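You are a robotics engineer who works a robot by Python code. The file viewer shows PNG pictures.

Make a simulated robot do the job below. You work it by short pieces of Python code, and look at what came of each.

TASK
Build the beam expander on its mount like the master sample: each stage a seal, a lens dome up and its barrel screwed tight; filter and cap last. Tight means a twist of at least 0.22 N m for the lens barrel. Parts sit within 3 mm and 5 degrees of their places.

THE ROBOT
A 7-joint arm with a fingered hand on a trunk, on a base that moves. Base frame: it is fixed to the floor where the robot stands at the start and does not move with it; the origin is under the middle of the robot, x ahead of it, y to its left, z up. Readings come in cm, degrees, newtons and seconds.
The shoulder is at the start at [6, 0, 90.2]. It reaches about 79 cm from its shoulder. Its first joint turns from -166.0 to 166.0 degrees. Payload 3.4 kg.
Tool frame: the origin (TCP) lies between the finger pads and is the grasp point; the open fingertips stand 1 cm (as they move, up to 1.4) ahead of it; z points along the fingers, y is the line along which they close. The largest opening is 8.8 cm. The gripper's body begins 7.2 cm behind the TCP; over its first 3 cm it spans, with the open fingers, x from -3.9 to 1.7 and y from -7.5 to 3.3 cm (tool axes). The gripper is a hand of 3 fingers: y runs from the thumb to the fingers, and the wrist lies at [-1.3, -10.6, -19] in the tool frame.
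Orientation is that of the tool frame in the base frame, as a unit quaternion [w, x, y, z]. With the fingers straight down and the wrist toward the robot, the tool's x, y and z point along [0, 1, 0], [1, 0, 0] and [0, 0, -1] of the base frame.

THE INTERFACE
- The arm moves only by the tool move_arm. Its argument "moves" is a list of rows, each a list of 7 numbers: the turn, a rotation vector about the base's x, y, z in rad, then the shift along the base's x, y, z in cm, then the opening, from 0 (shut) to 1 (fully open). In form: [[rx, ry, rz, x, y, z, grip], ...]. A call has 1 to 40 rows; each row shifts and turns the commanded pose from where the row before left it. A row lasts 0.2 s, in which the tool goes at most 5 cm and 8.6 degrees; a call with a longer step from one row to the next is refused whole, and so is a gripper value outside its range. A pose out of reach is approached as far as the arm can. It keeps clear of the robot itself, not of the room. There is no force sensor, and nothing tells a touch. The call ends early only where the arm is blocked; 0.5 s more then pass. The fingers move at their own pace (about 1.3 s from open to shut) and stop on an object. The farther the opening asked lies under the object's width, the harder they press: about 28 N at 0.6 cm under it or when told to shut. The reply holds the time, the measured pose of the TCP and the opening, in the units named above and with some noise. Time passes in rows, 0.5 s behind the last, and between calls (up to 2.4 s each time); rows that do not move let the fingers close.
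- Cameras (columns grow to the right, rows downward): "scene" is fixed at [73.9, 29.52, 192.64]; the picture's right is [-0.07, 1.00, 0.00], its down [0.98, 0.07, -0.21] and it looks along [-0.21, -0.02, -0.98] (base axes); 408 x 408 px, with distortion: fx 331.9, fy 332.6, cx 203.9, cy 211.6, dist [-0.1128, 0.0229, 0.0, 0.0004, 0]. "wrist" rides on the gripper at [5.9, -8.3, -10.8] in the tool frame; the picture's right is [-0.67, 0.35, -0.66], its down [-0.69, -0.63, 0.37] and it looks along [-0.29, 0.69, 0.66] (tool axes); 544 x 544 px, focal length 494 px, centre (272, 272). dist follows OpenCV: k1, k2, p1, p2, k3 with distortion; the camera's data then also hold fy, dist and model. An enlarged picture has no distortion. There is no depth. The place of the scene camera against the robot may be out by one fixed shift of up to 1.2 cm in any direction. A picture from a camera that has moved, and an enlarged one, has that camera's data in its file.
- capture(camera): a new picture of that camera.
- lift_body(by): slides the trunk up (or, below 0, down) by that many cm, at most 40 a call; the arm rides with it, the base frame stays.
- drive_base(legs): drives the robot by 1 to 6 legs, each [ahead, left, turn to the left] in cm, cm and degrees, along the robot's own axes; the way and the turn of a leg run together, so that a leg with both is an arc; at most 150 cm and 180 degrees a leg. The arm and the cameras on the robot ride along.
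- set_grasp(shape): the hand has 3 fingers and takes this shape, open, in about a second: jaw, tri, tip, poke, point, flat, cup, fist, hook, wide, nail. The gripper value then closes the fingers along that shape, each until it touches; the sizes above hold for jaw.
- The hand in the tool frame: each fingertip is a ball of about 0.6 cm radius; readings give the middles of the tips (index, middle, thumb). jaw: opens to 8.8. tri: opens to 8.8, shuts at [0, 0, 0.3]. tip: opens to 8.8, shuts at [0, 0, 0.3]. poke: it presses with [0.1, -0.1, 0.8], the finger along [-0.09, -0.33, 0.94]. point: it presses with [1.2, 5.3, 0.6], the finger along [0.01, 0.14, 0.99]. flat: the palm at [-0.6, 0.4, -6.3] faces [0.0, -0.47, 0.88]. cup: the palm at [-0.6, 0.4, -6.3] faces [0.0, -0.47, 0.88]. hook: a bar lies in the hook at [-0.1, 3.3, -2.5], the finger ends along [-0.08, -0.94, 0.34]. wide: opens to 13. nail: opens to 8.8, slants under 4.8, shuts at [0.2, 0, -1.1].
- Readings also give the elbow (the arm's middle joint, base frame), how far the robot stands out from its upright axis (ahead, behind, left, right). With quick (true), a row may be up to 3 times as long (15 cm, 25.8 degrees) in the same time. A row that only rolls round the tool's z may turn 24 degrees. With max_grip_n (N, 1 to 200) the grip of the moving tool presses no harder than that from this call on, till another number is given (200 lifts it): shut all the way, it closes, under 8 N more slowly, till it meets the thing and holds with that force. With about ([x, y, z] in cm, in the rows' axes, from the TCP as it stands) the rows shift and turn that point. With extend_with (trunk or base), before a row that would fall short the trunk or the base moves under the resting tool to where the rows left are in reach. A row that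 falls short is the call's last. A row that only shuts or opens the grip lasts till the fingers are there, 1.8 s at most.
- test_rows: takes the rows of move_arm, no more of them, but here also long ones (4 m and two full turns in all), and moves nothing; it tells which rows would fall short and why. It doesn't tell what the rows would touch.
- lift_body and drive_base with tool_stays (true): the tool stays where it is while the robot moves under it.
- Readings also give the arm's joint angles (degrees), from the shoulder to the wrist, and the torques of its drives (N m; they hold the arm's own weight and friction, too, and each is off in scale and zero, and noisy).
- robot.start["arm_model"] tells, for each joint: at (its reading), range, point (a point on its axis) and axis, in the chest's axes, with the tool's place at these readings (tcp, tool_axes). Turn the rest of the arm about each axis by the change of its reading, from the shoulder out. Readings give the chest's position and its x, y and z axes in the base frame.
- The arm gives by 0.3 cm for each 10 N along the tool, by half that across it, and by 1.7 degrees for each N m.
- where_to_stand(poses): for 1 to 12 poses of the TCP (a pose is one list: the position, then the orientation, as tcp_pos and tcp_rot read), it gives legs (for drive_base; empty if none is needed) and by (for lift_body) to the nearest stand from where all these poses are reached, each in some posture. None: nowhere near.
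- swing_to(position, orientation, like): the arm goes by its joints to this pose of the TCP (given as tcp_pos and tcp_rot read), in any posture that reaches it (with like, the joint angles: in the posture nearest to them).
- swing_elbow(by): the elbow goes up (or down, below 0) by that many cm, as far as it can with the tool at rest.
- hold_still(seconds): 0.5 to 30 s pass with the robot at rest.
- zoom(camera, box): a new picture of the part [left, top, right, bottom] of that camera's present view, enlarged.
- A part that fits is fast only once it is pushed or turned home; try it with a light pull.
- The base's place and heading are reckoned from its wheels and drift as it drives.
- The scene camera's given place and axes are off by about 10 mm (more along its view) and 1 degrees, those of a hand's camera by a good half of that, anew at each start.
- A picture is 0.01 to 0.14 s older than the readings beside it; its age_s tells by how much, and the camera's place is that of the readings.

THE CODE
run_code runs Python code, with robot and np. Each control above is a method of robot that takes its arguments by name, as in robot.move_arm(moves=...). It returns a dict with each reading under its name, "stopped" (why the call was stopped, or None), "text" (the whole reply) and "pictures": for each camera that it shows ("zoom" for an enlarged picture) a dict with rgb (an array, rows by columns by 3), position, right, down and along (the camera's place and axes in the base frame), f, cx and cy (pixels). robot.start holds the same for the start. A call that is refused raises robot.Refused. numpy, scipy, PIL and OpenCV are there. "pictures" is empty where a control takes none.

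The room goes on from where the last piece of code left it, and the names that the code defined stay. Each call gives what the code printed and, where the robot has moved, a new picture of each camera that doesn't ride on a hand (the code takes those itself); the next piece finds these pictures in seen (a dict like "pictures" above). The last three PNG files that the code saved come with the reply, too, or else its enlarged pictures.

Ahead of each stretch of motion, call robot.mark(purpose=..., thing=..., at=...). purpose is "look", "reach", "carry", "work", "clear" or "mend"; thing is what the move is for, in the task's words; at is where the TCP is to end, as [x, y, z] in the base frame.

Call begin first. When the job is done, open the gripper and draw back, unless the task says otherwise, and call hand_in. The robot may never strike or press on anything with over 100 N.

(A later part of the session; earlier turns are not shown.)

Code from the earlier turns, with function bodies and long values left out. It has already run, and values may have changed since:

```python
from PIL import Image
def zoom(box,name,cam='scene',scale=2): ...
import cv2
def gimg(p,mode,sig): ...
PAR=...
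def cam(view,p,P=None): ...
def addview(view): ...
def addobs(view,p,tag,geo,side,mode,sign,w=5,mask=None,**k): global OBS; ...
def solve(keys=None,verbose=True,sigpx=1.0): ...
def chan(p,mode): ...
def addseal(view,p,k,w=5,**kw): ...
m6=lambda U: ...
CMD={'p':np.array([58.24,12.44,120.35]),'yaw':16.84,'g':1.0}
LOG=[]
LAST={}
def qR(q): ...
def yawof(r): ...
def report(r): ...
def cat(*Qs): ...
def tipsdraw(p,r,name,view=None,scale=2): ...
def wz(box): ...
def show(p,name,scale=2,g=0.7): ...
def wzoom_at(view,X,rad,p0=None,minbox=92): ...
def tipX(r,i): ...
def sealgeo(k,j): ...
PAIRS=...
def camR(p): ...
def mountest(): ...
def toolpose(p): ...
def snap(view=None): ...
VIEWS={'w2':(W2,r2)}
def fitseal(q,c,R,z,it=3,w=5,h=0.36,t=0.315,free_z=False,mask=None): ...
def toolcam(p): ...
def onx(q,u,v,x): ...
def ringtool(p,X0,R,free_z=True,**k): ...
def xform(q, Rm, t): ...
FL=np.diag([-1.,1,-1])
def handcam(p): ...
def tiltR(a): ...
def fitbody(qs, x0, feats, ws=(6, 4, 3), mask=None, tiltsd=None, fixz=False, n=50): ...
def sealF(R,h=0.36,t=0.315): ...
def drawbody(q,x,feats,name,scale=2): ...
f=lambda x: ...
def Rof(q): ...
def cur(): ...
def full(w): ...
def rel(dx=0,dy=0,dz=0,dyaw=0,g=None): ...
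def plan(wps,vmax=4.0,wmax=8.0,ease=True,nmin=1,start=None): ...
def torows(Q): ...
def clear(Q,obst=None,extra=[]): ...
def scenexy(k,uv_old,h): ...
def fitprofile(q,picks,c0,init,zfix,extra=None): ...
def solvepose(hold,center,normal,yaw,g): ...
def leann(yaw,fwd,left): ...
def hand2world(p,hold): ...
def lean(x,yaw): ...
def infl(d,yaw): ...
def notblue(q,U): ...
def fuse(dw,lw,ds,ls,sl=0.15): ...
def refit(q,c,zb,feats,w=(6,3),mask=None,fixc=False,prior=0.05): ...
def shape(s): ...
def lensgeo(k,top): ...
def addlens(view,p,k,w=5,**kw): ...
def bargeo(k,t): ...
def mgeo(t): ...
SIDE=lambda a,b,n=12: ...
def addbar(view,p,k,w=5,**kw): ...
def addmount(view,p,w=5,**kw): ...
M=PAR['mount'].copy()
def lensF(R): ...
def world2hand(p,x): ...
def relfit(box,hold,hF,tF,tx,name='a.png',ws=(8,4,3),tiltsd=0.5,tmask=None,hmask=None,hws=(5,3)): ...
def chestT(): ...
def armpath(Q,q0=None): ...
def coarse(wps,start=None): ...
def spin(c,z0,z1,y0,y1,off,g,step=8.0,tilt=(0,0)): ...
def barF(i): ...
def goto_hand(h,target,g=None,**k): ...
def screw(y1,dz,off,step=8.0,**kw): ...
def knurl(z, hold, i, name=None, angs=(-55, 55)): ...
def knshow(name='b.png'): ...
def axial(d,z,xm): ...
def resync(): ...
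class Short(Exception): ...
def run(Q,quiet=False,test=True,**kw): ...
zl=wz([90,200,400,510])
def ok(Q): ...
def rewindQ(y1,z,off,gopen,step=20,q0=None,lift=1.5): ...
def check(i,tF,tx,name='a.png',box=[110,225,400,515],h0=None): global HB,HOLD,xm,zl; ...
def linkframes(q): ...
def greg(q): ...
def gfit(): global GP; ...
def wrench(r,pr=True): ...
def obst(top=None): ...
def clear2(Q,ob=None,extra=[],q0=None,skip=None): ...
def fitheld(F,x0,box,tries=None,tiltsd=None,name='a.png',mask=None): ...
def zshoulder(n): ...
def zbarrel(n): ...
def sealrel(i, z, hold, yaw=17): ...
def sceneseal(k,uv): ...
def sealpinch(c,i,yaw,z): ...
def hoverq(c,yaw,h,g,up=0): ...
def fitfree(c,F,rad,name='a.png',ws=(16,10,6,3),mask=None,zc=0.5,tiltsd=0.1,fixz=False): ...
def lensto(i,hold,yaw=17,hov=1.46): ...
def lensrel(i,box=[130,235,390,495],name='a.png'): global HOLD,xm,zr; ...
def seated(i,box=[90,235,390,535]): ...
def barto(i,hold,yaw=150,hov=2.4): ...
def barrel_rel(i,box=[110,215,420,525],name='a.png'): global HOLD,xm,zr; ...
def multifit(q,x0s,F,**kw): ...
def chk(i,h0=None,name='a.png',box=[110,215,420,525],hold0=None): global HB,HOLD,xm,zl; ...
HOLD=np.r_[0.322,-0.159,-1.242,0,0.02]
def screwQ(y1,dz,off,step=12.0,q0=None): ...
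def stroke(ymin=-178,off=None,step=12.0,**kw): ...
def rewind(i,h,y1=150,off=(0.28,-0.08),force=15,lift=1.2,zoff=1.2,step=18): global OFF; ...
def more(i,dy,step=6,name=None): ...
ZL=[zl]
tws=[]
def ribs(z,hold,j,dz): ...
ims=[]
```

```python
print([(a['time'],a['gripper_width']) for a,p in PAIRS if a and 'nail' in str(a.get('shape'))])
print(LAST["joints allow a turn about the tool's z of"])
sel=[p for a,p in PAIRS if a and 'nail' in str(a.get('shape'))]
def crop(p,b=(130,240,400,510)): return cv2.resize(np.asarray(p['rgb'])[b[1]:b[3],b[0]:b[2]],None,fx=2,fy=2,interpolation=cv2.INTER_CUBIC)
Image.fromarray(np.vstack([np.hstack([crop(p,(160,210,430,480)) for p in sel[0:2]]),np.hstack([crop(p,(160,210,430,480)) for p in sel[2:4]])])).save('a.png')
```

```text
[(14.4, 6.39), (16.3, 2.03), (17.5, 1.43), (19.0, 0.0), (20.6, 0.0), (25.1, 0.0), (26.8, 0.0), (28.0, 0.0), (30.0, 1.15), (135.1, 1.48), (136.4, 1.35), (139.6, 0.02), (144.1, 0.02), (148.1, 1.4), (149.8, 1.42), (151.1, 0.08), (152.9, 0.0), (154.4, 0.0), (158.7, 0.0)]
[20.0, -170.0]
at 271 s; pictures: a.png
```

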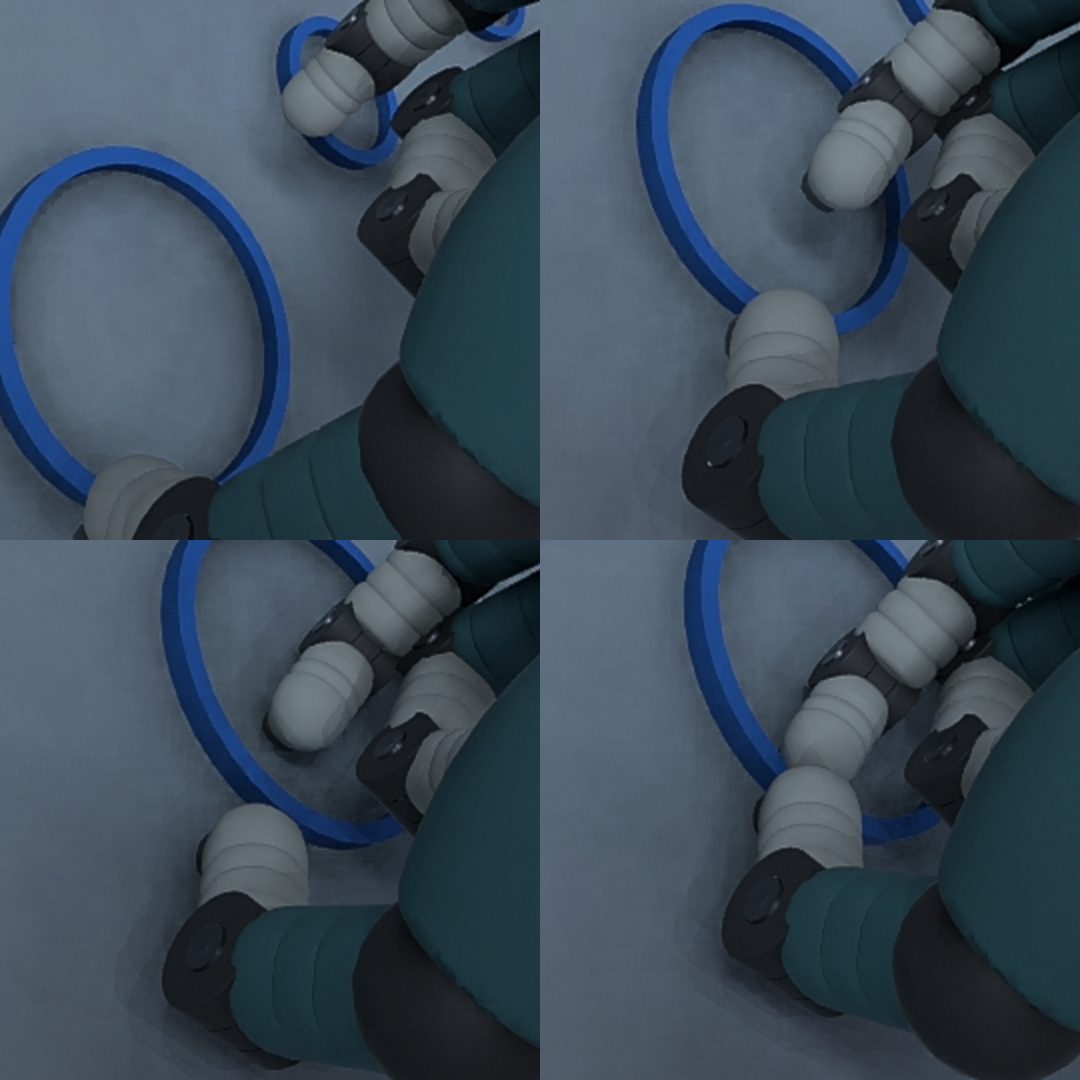

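```python
STAGE=2
def release(g,up,dyaw=0,thing='',dx=0,dy=0,g2=None):
    q0=cur();qo=rel(g=g);q1=qo.copy();q1[:4]+=[dx,dy,up,dyaw];q1[5:]=0
    if g2 is not None:q1[4]=g2
    robot.mark(purpose='clear',thing=thing,at=list(q1[:3]))
    qm=qo.copy();qm[2]+=up*0.55;qm[3]+=dyaw*0.4
    return run(cat(np.array([q0,qo]),plan([qm,q1],vmax=1.5,start=qo)))
r=release(0.8,3.6,16,'second lens barrel',g2=0.95)
p=snap()
def rebase(n=1):
    # take the measured offset of the free hand into CMD
    t,R=toolpose(robot.capture(camera='wrist')['pictures']['wrist']);e=(t+np.array(LAST['tcp_pos']))/2-CMD['p'];print('offset',e);return e
rebase()
PAR['seal3']=sceneseal('seal3',(110.5,305.5))
PAR['seal5']=sceneseal('seal5',(113,278));PAR['seal6']=sceneseal('seal6',(165,280))
```

```text
t 274.6 stop None tcp [58.95, 32.12, 95.46] err [0.   0.01 0.21] yaw -153.6 (-154.1) tilt [-0.04  0.16] w 7.97 tips [[0.49, 4.74, 0.29], [-0.94, 4.78, 0.31], [0.03, -4.95, 0.17]]
   q [-32.8, 45.3, -46.7, 75.1, 18.0, 107.0, 155.9] tau [0.04, -9.73, -3.04, -3.25, -0.23, 0.44, -0.04] chest [16.65, 19.33, 104.16]
tool by camera [58.837 32.017 95.42 ] cmd err [-0.112 -0.093  0.165] yaw -153.78 tilt [0.007 0.158]
offset [-0.056 -0.042  0.185]
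seal3 [86.866  0.708] {'n': 100, 'inl': 100, 'med': 0.24}
seal5 [77.92   0.552] {'n': 100, 'inl': 100, 'med': 0.23}
seal6 [77.05 17.63] {'n': 100, 'inl': 100, 'med': 0.02}
at 275 s; pictures: scene, 630_zoom.png, 631_zoom.png, 632_zoom.png
```

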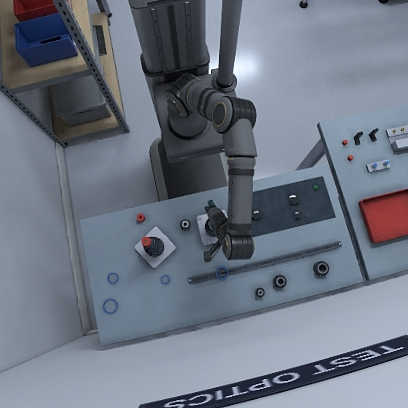

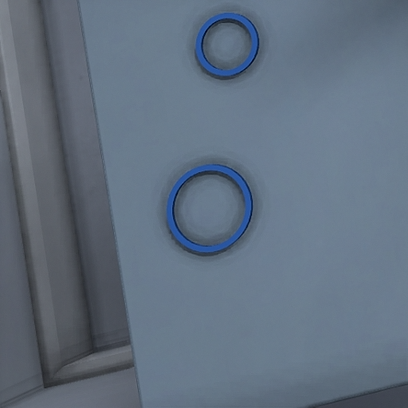

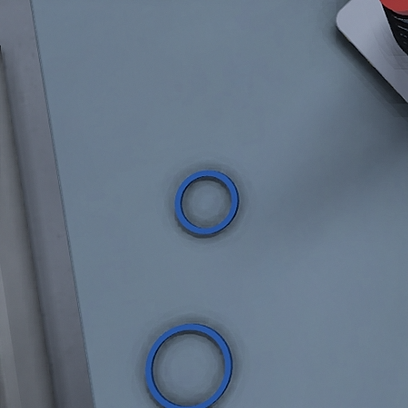

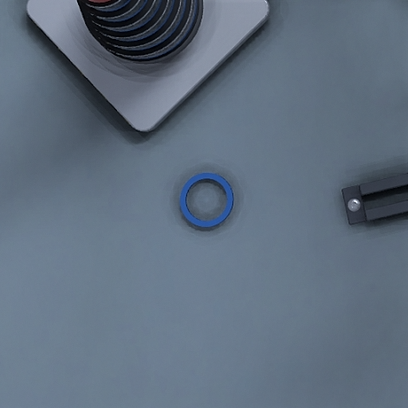

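```python
CMD['p']=CMD['p']+[0,0,0.2];CMD['yaw']+=0.3
c=np.r_[PAR['seal3'],85.05]
q=hoverq(c,5,(-0.1,0,0.35),0.6,1.9);q0=cur()
S0_=q0.copy();S0_[4]=1
Q=plan([[67,32.5,97,-115,0.9,0,0],[79,26,97,-65,0.75,0,0],[87,12,95,-20,0.62,0,0],np.r_[q[:2]+[0.3,1.5],q[2]+2.5,2,0.6,0,0],q],start=S0_)
print(q,ok(Q),clear2(Q,skip=(1,99)))
```

```text
[86.875  0.608 86.6    5.     0.6    0.     0.   ] False ('n', 22, 'sample', (8.4, 19, [-1.3, -10.6, -19]), 'stack', (0.9, 1, [0, np.float64(4.869606729912189), 0.0]), 'forearm', (4.6, 21), 'ikerr', 1.26, array([ 38.,  76.,  -4.,  24.,  26.,  48., -38.]))
at 275 s; pictures: scene
```

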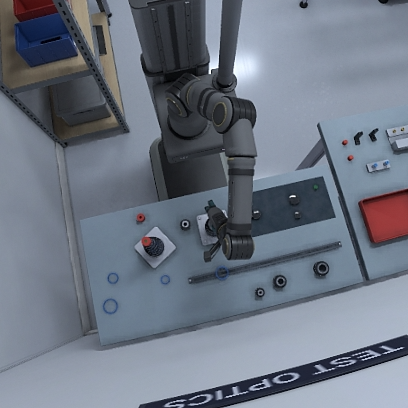

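```python
print(robot.test_rows(moves=torows(Q))['text'])
for yf in [5,-5,-15]:
  q=hoverq(c,yf,(-0.1,0,0.35),0.6,1.9)
  for W in [[[66,32.5,97,-110,0.9,0,0],[77,27,97,-55,0.75,0,0],[85,13,95,-15,0.62,0,0]],[[64,33,97,-100,0.9,0,0],[76,28,97,-40,0.75,0,0],[85,13,95,-12,0.62,0,0]]]:
    Q=plan(W+[np.r_[q[:2]+[-0.2,1.5],q[2]+2.5,yf,0.6,0,0],q],start=S0_)
    Qd=cat(Q,plan([q-[0,0,2,0,0,0,0]],start=q))
    print(yf,robot.test_rows(moves=torows(Qd))['text'][:150],clear2(Qd,skip=(1,99)))
```

```text
would fall short: row 21 (row 21: the arm is stretched; short by 2.9 cm and 4.0 degrees; no clear posture reaches the last pose from here; it does with the base 10.0 cm ahead and 0.0 to the left; it does with the tool turned by [3.0, -30.0, 0.0] degrees about the base axes; with extend_with the robot looks for a place from which the rows are in reach)
fingertips at the last pose, as now bent (base frame): [[91.6, 1.5, 86.4], [91.7, 0.1, 86.4], [82.0, 0.1, 86.5]]
5 would fall short: row 22 (row 22: the arm is stretched; short by 2.2 cm and 1.0 degrees; no clear posture reaches the last pose from here; it does wit ('n', 24, 'sample', (7.4, 19, [-1.3, -10.6, -19]), 'stack', (1.1, 1, [0, np.float64(4.88688497799685), 0.0]), 'forearm', (5.0, 24), 'ikerr', 1.31, array([ 39.,  80.,  -4.,  20.,  26.,  48., -38.]))
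5 would fall short: row 23 (row 23: the arm is stretched; short by 2.0 cm and 1.0 degrees; no clear posture reaches the last pose from here; it does wit ('n', 25, 'sample', (7.4, 21, [5.9, -8.3, -10.8]), 'stack', (1.2, 2, [0, np.float64(4.851362517775811), 0.0]), 'forearm', (5.0, 25), 'ikerr', 1.31, array([ 38.,  80.,  -5.,  20.,  27.,  48., -38.]))
-5 would fall short: row 24 (row 24: the arm is stretched; short by 2.0 cm and 0.0 degrees; no clear posture reaches the last pose from here; it does wit ('n', 24, 'sample', (7.4, 19, [-1.3, -10.6, -19]), 'stack', (1.1, 1, [0, np.float64(4.88631796379648), 0.0]), 'forearm', (4.0, 24), 'ikerr', 0.12, array([ 37.,  83.,  -6.,  14.,  19.,  48., -23.]))
-5 every row is in reach
fingertips at the last pose, as now bent (base frame): [[91.7, 0.7, 84.3], [91.6, -0.7, 84.3], [82.0, 1.0, 84.5]] ('n', 25, 'sample', (7.4, 19, [-1, -6.5, -13.5]), 'stack', (1.2, 2, [0, np.float64(4.85104400563022), 0.0]), 'forearm', (4.0, 25), 'ikerr', 0.12, array([ 37.,  83.,  -6.,  14.,  20.,  48., -23.]))
-15 every row is in reach
fingertips at the last pose, as now bent (base frame): [[91.6, -0.2, 84.4], [91.2, -1.5, 84.4], [82.1, 1.8, 84.5]] ('n', 24, 'sample', (7.2, 20, [-1.3, -10.6, -19]), 'stack', (1.1, 1, [0, np.float64(4.884137561332249), 0.0]), 'forearm', (2.6, 24), 'ikerr', 0.0, array([ 33.,  75., -11.,  28.,  18.,  40., -10.]))
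-15 every row is in reach
fingertips at the last pose, as now bent (base frame): [[91.6, -0.2, 84.4], [91.2, -1.5, 84.4], [82.1, 1.8, 84.5]] ('n', 25, 'sample', (7.3, 21, [-1.3, -10.6, -19]), 'stack', (1.2, 2, [0, np.float64(4.850330626703191), 0.0]), 'forearm', (2.6, 25), 'ikerr', 0.0, array([ 33.,  76., -12.,  28.,  19.,  40., -11.]))
at 275 s; pictures: scene
```

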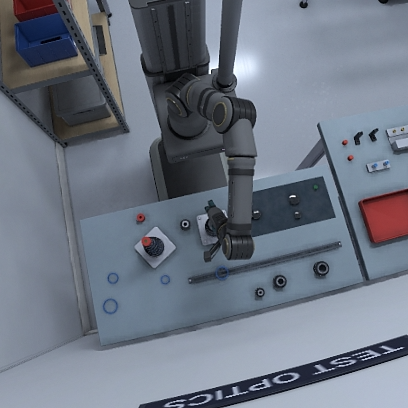

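```python
yf=-10
q=hoverq(c,yf,(-0.1,0,0.35),0.6,2.2)
robot.mark(purpose='reach',thing='third seal',at=list(q[:3]-[0,0,2.2]))
W=[[64,33,97.3,-105,0.9,0,0],[76,28,97.5,-45,0.75,0,0],[85,13,96,-14,0.62,0,0],np.r_[q[:2]+[-0.2,1.0],q[2]+3.5,yf,0.6,0,0],q]
Q=plan(W,start=S0_);Qd=cat(Q,plan([q-[0,0,2.3,0,0,0,0]],start=q))
t=robot.test_rows(moves=torows(Qd))['text'];print(t[:150],clear2(Qd,skip=(1,99)))
if t.startswith('every'):
    shape('nail');Q=plan(W);r=run(Q)
    x,h,z=fitfree(c,sealF(2.35,0.37),3.2,zc=0.2,fixz=False)
    print(r['elbow']);zoom([95,200,215,320],'c.png')
```

```text
every row is in reach
fingertips at the last pose, as now bent (base frame): [[91.6, 0.2, 84.4], [91.4, -1.1, 84.4], [82.0, 1.4, 84.5]] ('n', 25, 'sample', (8.0, 19, [-1, -6.5, -13.5]), 'stack', (1.3, 2, [0, np.float64(4.829929939658973), 0.0]), 'forearm', (3.3, 25), 'ikerr', 0.0, array([ 35.,  78., -10.,  24.,  20.,  43., -18.]))
t 275.5 stop None tcp [58.95, 32.12, 95.44] err [ 0.    0.01 -0.01] yaw -153.6 (-153.8) tilt [-0.04  0.16] w 8.1 tips [[-0.03, 4.95, 0.18], [-0.76, -0.31, -3.65], [-0.02, -4.92, 0.09]]
   q [-32.8, 45.3, -46.7, 75.2, 18.0, 107.0, 156.0] tau [0.17, -10.22, -3.03, -3.44, -0.24, 0.52, -0.01] chest [16.65, 19.33, 104.16]
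t 281.6 stop None tcp [86.72, 0.52, 86.91] err [-0.13 -0.09  0.01] yaw -10.0 (-10.0) tilt [-0.32  0.03] w 5.17 tips [[-0.01, 3.2, -0.74], [-0.75, -0.32, -3.94], [-0.01, -3.33, -0.89]]
   q [37.3, 76.2, 0.8, 22.0, 7.8, 45.8, -14.3] tau [-0.01, -14.8, -0.02, -4.71, 0.05, -0.36, 0.03] chest [16.6, 19.3, 104.13]
tool by camera [86.703  0.534 87.019] cmd err [-0.146 -0.076  0.119] yaw -9.72 tilt [-0.304  0.07 ]
world [86.841  0.698 85.068] {'n': 187, 'inl': 187, 'med': 0.43} hand [-0.226  0.049 -1.936]
[46.56, 11.91, 107.03]
at 282 s; pictures: scene, a.png, c.png
```

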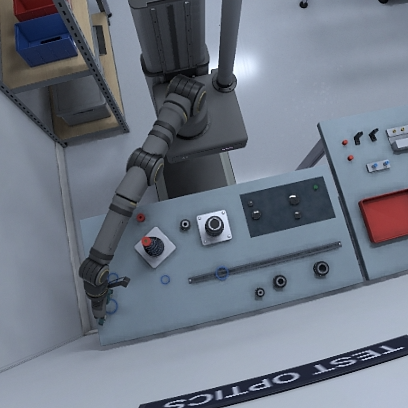

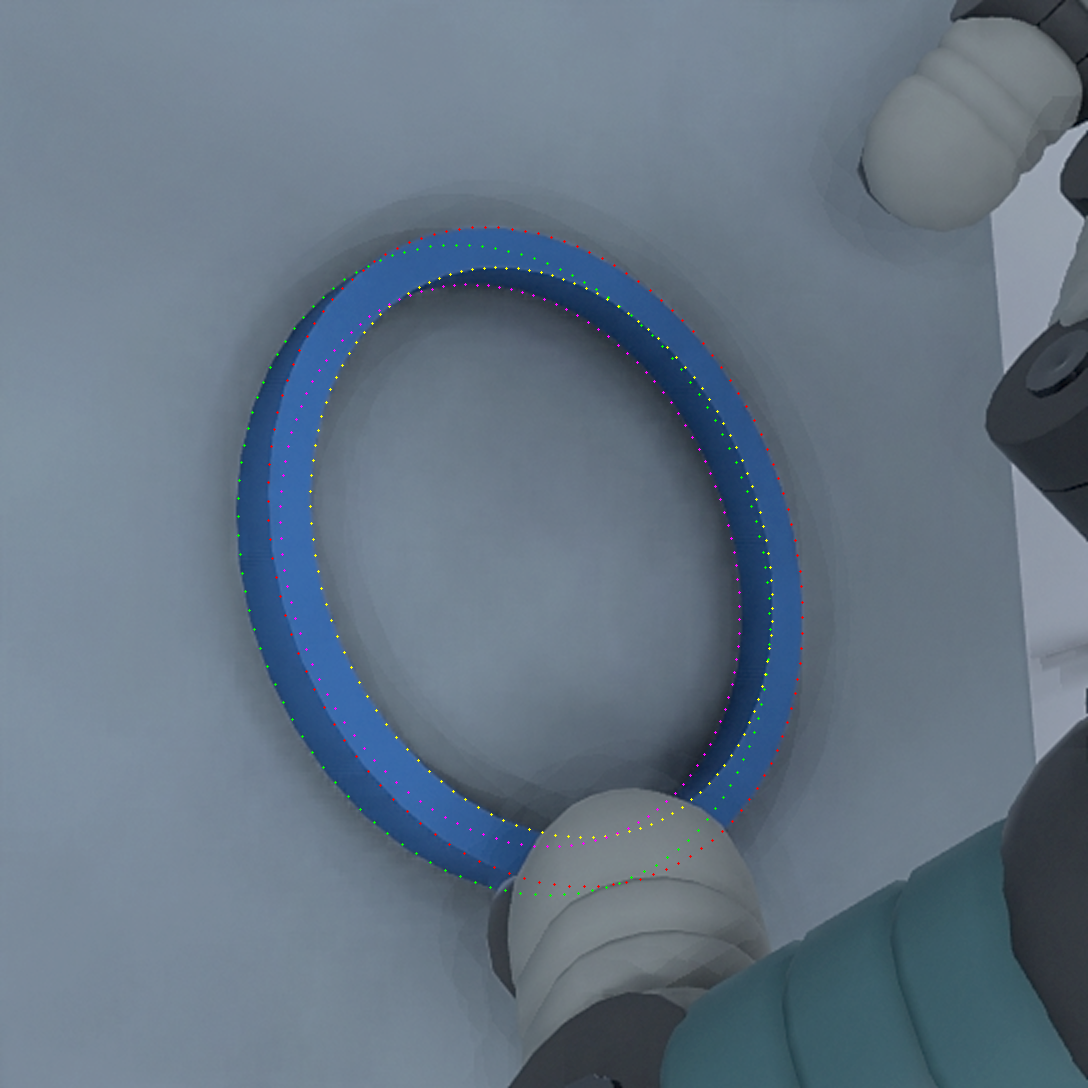

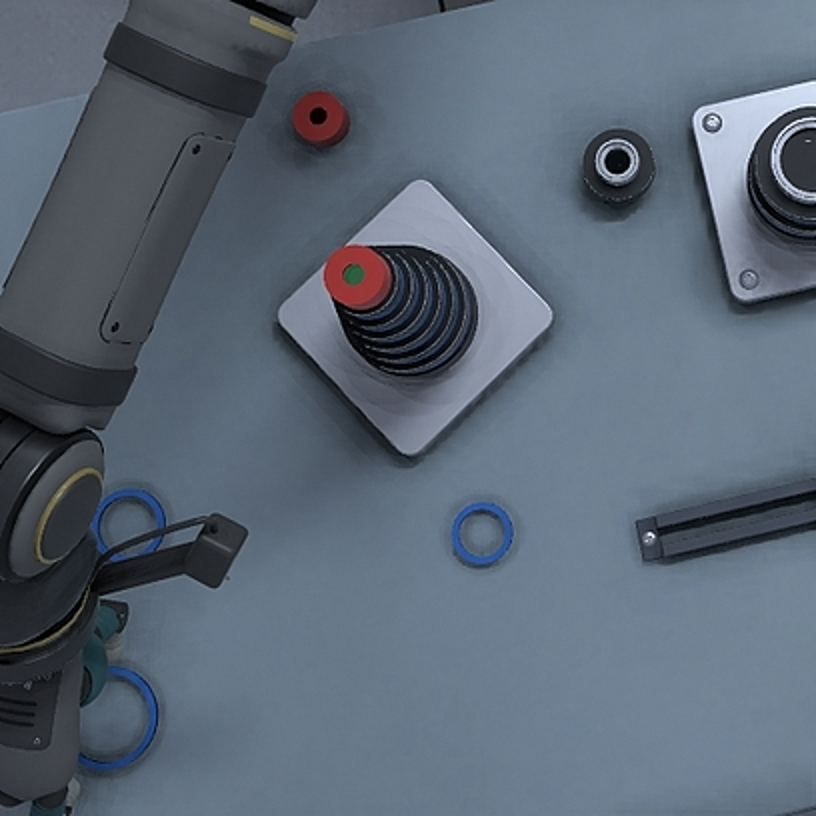

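```python
qg=goto_hand(h,(-0.03,-0.06,0.1));print(qg)
Q=plan([np.r_[qg[:2],qg[2]+0.8,qg[3:]],qg],vmax=0.8)
q1=qg.copy();q1[2]-=0.16;q1[4]=0.55;q2=q1.copy();q2[2]-=0.16
r=run(cat(Q,np.array([qg,q1,q2])),max_grip_n=5);wrench(r)
snap();HOLD,zr=fitheld(sealF(2.35,0.37),[-0.03,-0.06,0.4,0,0],[170,190,430,450],tiltsd=1)
```

```text
[ 86.991   0.783  84.864 -10.      0.6     0.      0.   ]
t 283.0 stop None tcp [86.92, 0.66, 84.68] err [-0.07 -0.12  0.14] yaw -10.0 (-10.0) tilt [-0.24  0.1 ] w 4.86 tips [[-0.01, 2.98, -0.98], [-0.85, -0.3, -3.91], [0.01, -2.97, -1.16]]
   q [37.0, 80.1, 0.8, 18.9, 7.7, 44.9, -14.2] tau [0.38, -13.87, -0.04, -4.88, 0.0, -0.25, 0.01] chest [16.6, 19.3, 104.13]
t 283.0 hand pushes (tool x,y,z) N [0.1 0.5 1.6] clockwise twist 0.04 +- 0.09
tool by camera [86.977  0.781 84.676] cmd err [-0.013 -0.002  0.133] yaw -9.89 tilt [-0.218  0.017]
held [ 0.01  -0.089  0.347] [ 0.344 -0.138] {'n': 172, 'inl': 171, 'med': 0.4}
at 283 s; pictures: scene, a.png
```

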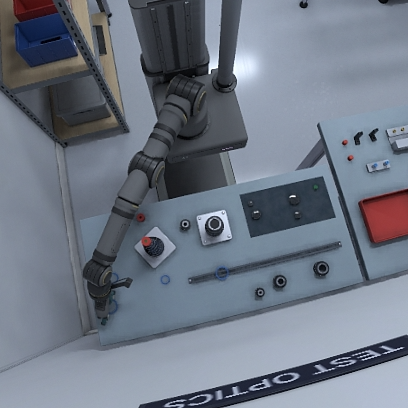

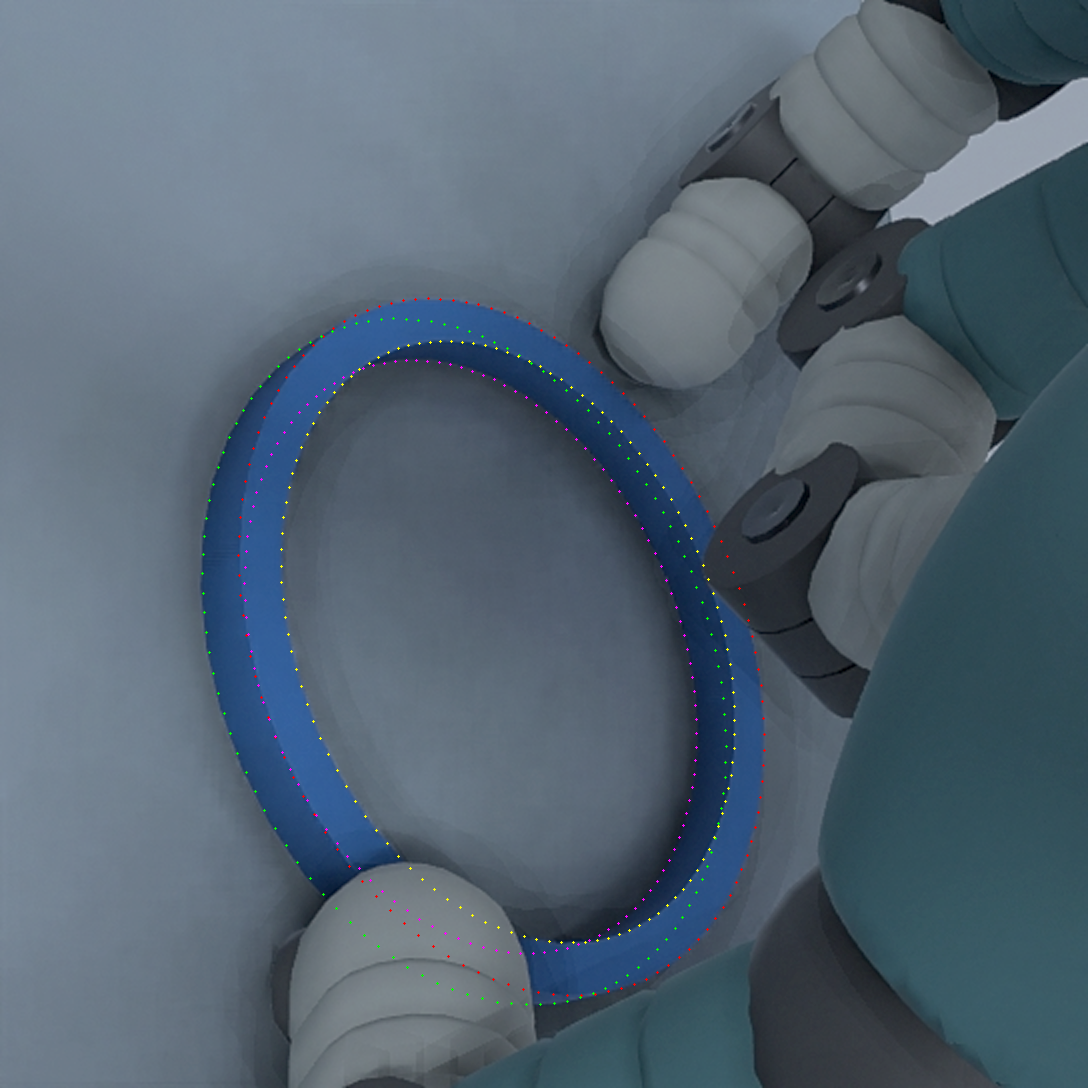

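```python
q0=cur();q1=rel(0,0,-0.12);qc=q1.copy();qc[4]=0
r=run(np.array([q0,q1,q1,qc,qc]),max_grip_n=5);wrench(r)
snap();HOLD,zr=fitheld(sealF(2.35,0.37),HOLD,[170,190,430,450],tiltsd=None,name='b.png')
```

```text
t 284.6 stop None tcp [87.07, 0.84, 84.62] err [0.08 0.06 0.2 ] yaw -10.0 (-10.0) tilt [-0.24  0.1 ] w 4.14 tips [[-0.04, 2.69, -1.08], [-0.86, -0.2, -4.4], [0.08, -2.67, -1.18]]
   q [36.9, 79.9, 0.8, 19.4, 7.7, 44.7, -14.1] tau [0.35, -12.97, 0.12, -3.86, -0.02, -0.18, -0.05] chest [16.57, 19.31, 104.13]
t 284.6 hand pushes (tool x,y,z) N [0.  1.1 3.5] clockwise twist -0.05 +- 0.09
tool by camera [86.914  0.75  84.568] cmd err [-0.076 -0.033  0.145] yaw -9.83 tilt [-0.335 -0.033]
held [0.06  0.093 0.373] [ 0.435 -0.129] {'n': 160, 'inl': 155, 'med': 0.42}
at 285 s; pictures: scene, b.png
```

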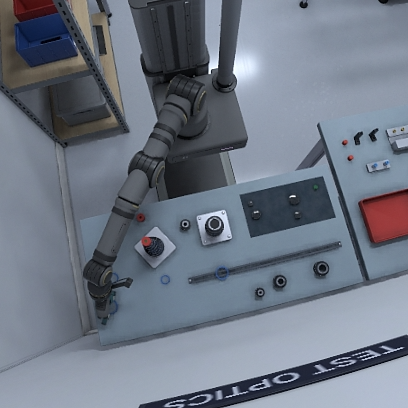

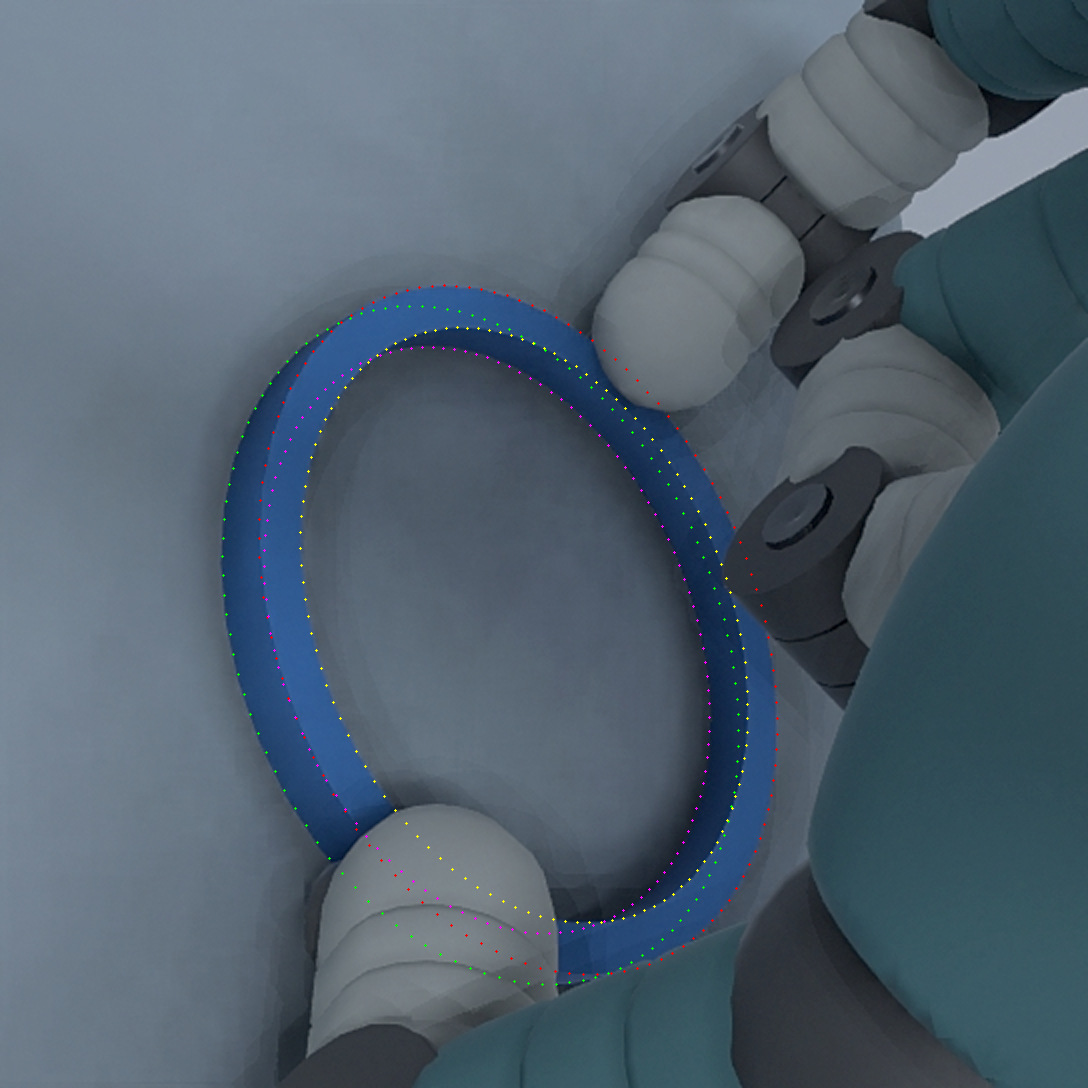

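```python
robot.mark(purpose='carry',thing='third seal',at=[M[0],M[1],zshoulder(2)])
r=run(plan([rel(0,0,1.6)],vmax=0.8,ease=False))
snap();HOLD,zr=fitheld(sealF(2.35,0.37),HOLD,[170,190,430,450],tries=[np.zeros(5),np.r_[0,0,-0.3,0,0],np.r_[0,0,-1.5,0,0]],name='b.png')
```

```text
t 285.5 stop None tcp [86.95, 0.74, 86.01] err [-0.04 -0.04 -0.01] yaw -10.0 (-10.0) tilt [-0.32  0.03] w 4.1 tips [[-0.02, 2.66, -1.12], [-0.79, -0.35, -4.68], [0.02, -2.7, -1.14]]
   q [36.9, 78.1, 0.7, 20.2, 7.6, 45.7, -13.9] tau [0.11, -15.04, -0.4, -5.19, 0.02, -0.23, 0.01] chest [16.6, 19.3, 104.12]
tool by camera [86.899  0.757 86.052] cmd err [-0.092 -0.026  0.029] yaw -9.93 tilt [-0.198  0.069]
held [0.087 0.069 0.266] [ 0.789 -3.401] {'n': 167, 'inl': 148, 'med': 0.45}
at 286 s; pictures: scene, b.png
```

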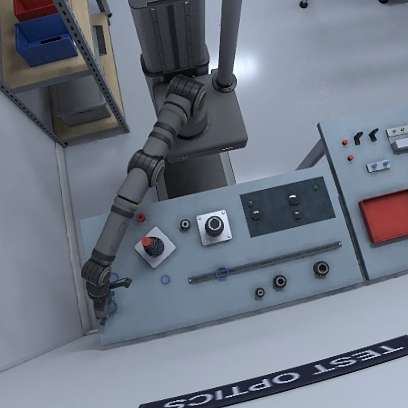

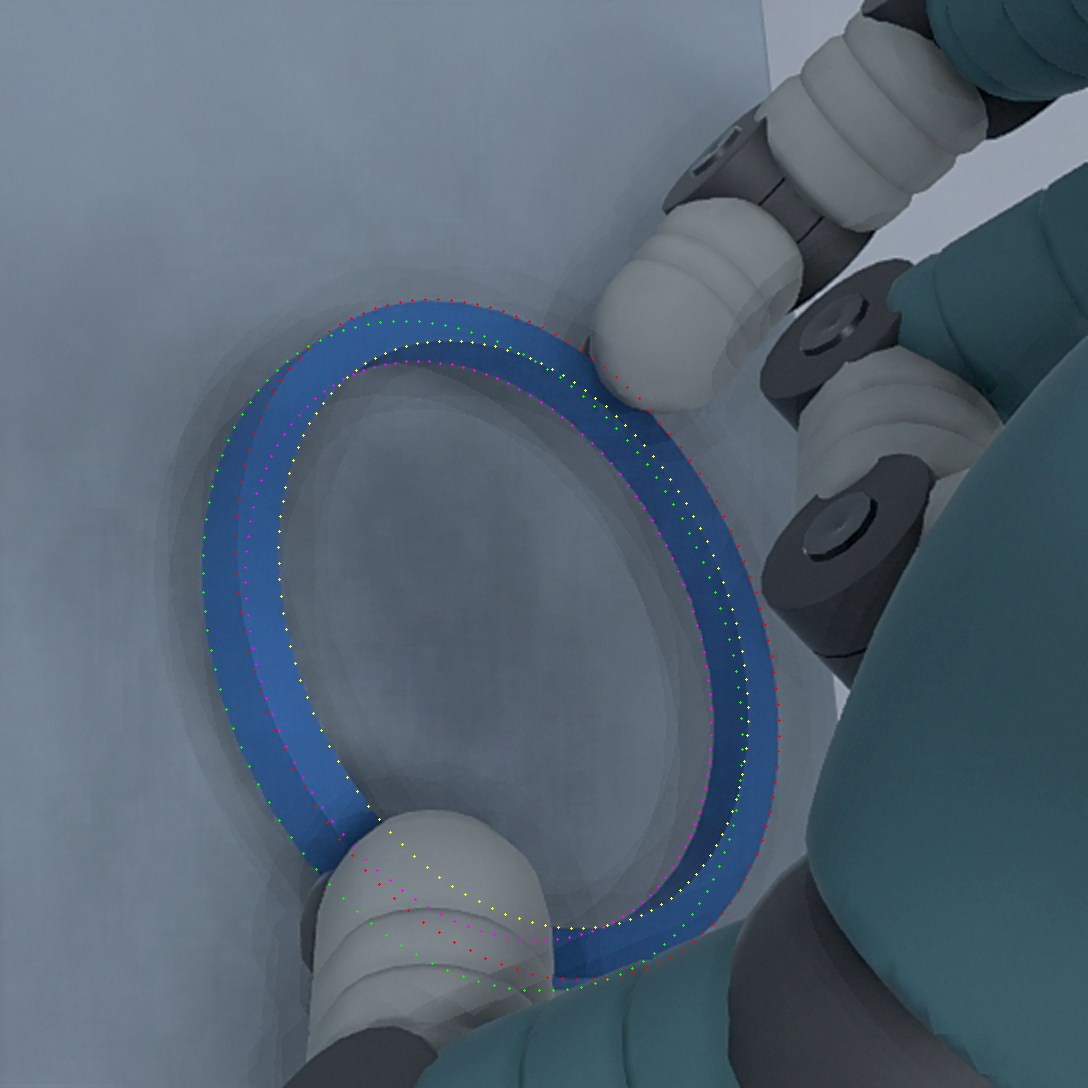

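```python
q=solvepose(HOLD,np.r_[M,zshoulder(2)+1.5],np.array([0,0,1.]),0.,0.);q0=cur();print(q)
W=[np.r_[q0[:2]+[-0.5,0.6],90,-10,0,0,0],np.r_[84.5,11,95,-9,0,q[5:]*0.3],np.r_[76,26,96.3,-5,0,q[5:]*0.7],np.r_[q[:2]+[3,-0.3],q[2]+1.6,q[3:]],np.r_[q[:2],q[2]+0.5,q[3:]],q]
Q=plan(W,vmax=3.0);print(ok(Q),clear2(Q,skip=(0,len(Q)-4)))
r=run(Q)
snap();HOLD,zr=fitheld(sealF(2.35,0.37),HOLD,[150,200,420,470],name='b.png')
```

```text
[58.987 32.39  93.617  0.     0.     3.401  0.789]
True ('n', 19, 'sample', (6.1, 8, [-1, -6.5, -13.5]), 'stack', (5.6, 15, [0, -4.5, -5]), 'forearm', (3.6, 0), 'ikerr', 0.0, array([-12.,  -3., -10., 134., -34.,  16.,  50.]))
t 290.4 stop None tcp [58.88, 32.36, 93.72] err [-0.11 -0.03  0.1 ] yaw 0.4 (0.0) tilt [-0.66  3.4 ] w 4.09 tips [[-0.02, 2.66, -1.12], [-0.79, -0.35, -4.68], [-0.05, -2.58, -1.1]]
   q [-9.6, -3.6, -7.6, 134.1, -32.2, 16.3, 47.9] tau [0.59, -4.21, -0.5, -4.34, -0.09, -0.34, -0.07] chest [16.66, 19.25, 104.13]
tool by camera [58.827 32.456 93.793] cmd err [-0.16   0.066  0.176] yaw 0.42 tilt [-0.775  3.321]
held [0.086 0.074 0.268] [ 0.915 -7.293] {'n': 166, 'inl': 103, 'med': 0.49}
at 290 s; pictures: scene, b.png
```

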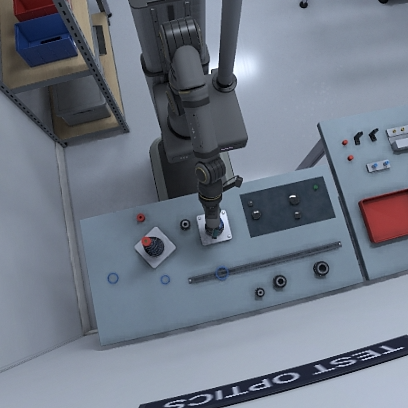

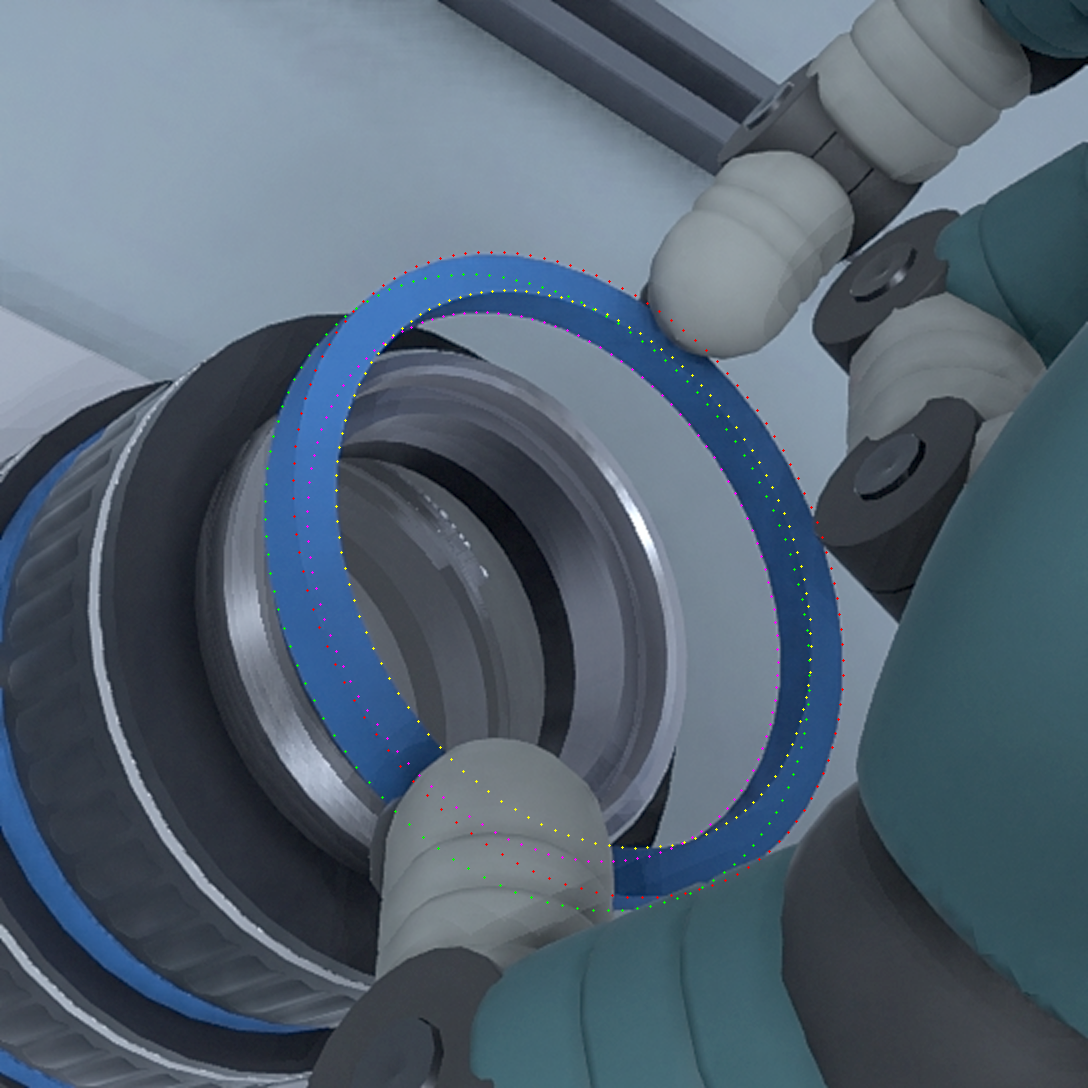

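```python
d,dw,ds=sealrel(2,zr,HOLD,0)
```

```text
barrel [59.065 32.319 90.548] {'n': 199, 'inl': 196, 'med': 0.24}
wrist rel [-0.091 -0.003  1.718] lean [-0.177  3.968]
scene rel [-0.062 -0.014  1.718] [ 0.746 -0.487] {'n': 25, 'inl': 25, 'med': 0.03}
fused [-0.069 -0.015  1.691]
at 290 s; pictures: a.png, c.png
```

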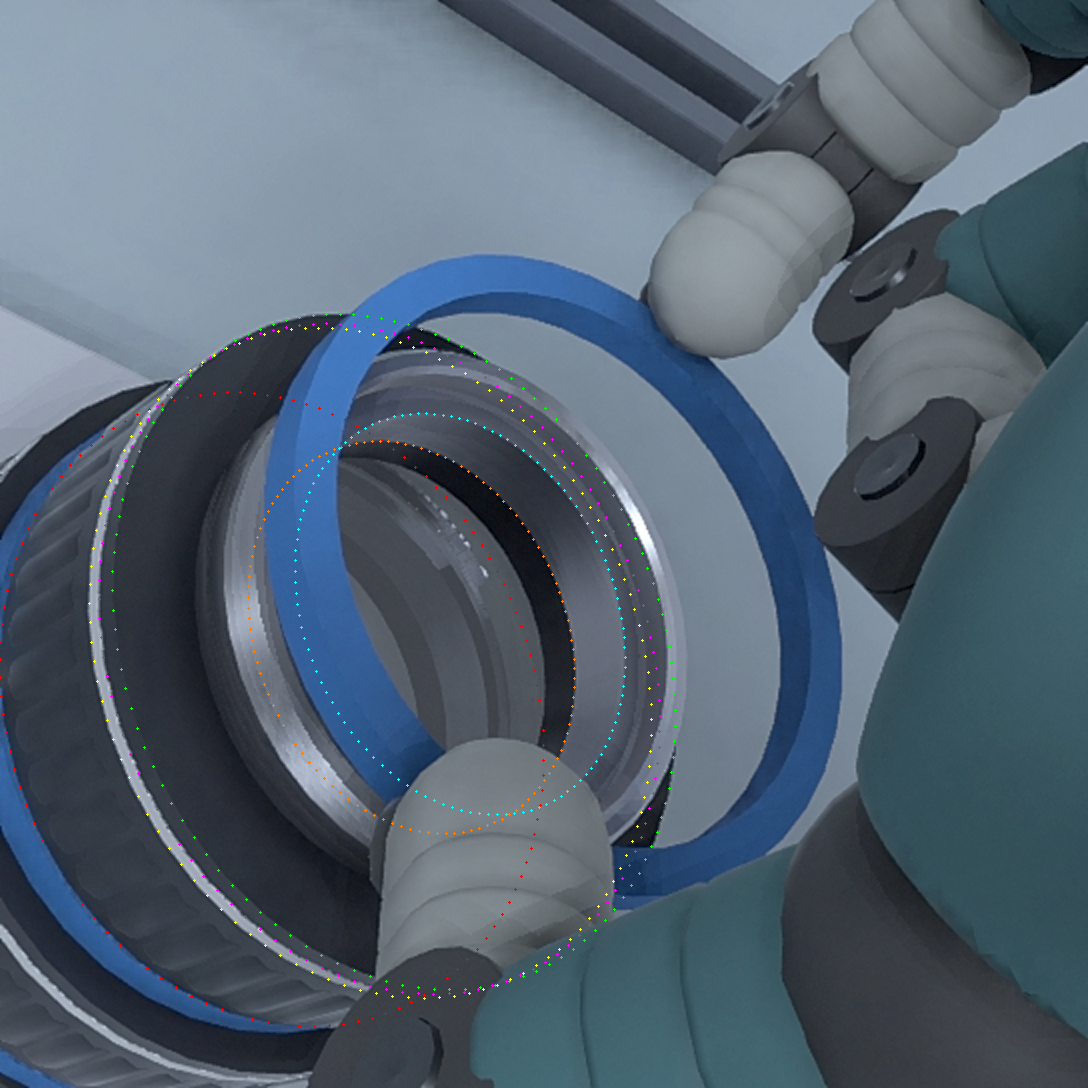

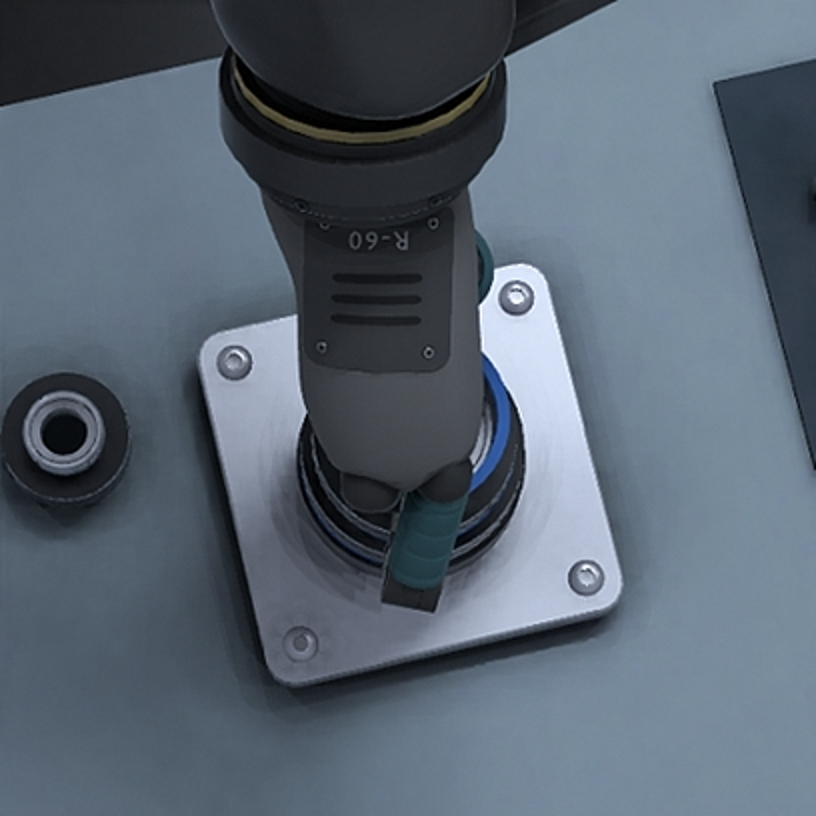

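```python
def held_move(dc,level=True,frac=1.0):
    q0=cur();c0=q0[:3]+Rof(q0)@FL@HOLD[:3]
    if not level: return rel(*dc)
    q=solvepose(HOLD,c0+dc,np.array([0,0,1.]),q0[3],q0[4])
    if frac!=1:
        q[5:]=q0[5:]+(q[5:]-q0[5:])*frac;q[:3]=c0+dc-Rof(q)@FL@HOLD[:3]
    return q
q=held_move(np.array([0.075,0.01,-0.68]));print(q)
r=run(plan([q],vmax=0.35,ease=False))
snap();HOLD,zr=fitheld(sealF(2.35,0.37),HOLD,[150,200,420,470],name=None);d,dw,ds=sealrel(2,zr,HOLD,0);show(zr,'b.png')
```

```text
[59.062 32.418 92.945  0.     0.     7.293  0.915]
t 291.3 stop None tcp [58.95, 32.49, 93.01] err [-0.11  0.07  0.07] yaw 0.5 (0.0) tilt [-0.92  7.36] w 4.09 tips [[-0.02, 2.66, -1.12], [-0.79, -0.35, -4.68], [0.07, -2.59, -1.13]]
   q [-10.6, -2.8, -11.3, 135.2, -19.5, 11.6, 36.0] tau [-0.06, -4.3, -0.41, -3.93, -0.01, -0.4, -0.04] chest [16.66, 19.25, 104.13]
tool by camera [58.901 32.395 92.993] cmd err [-0.161 -0.023  0.049] yaw 0.42 tilt [-1.07   7.328]
held [0.091 0.08  0.259] [ 0.983 -7.373] {'n': 166, 'inl': 105, 'med': 0.45}
barrel [59.013 32.297 90.473] {'n': 185, 'inl': 181, 'med': 0.24}
wrist rel [ 0.041 -0.063  0.972] lean [0.062 0.027]
scene rel [ 0.039 -0.069  0.972] [ 1.658 -1.894] {'n': 36, 'inl': 36, 'med': 0.05}
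fused [ 0.04  -0.066  0.972]
at 291 s; pictures: scene, a.png, c.png, b.png
```

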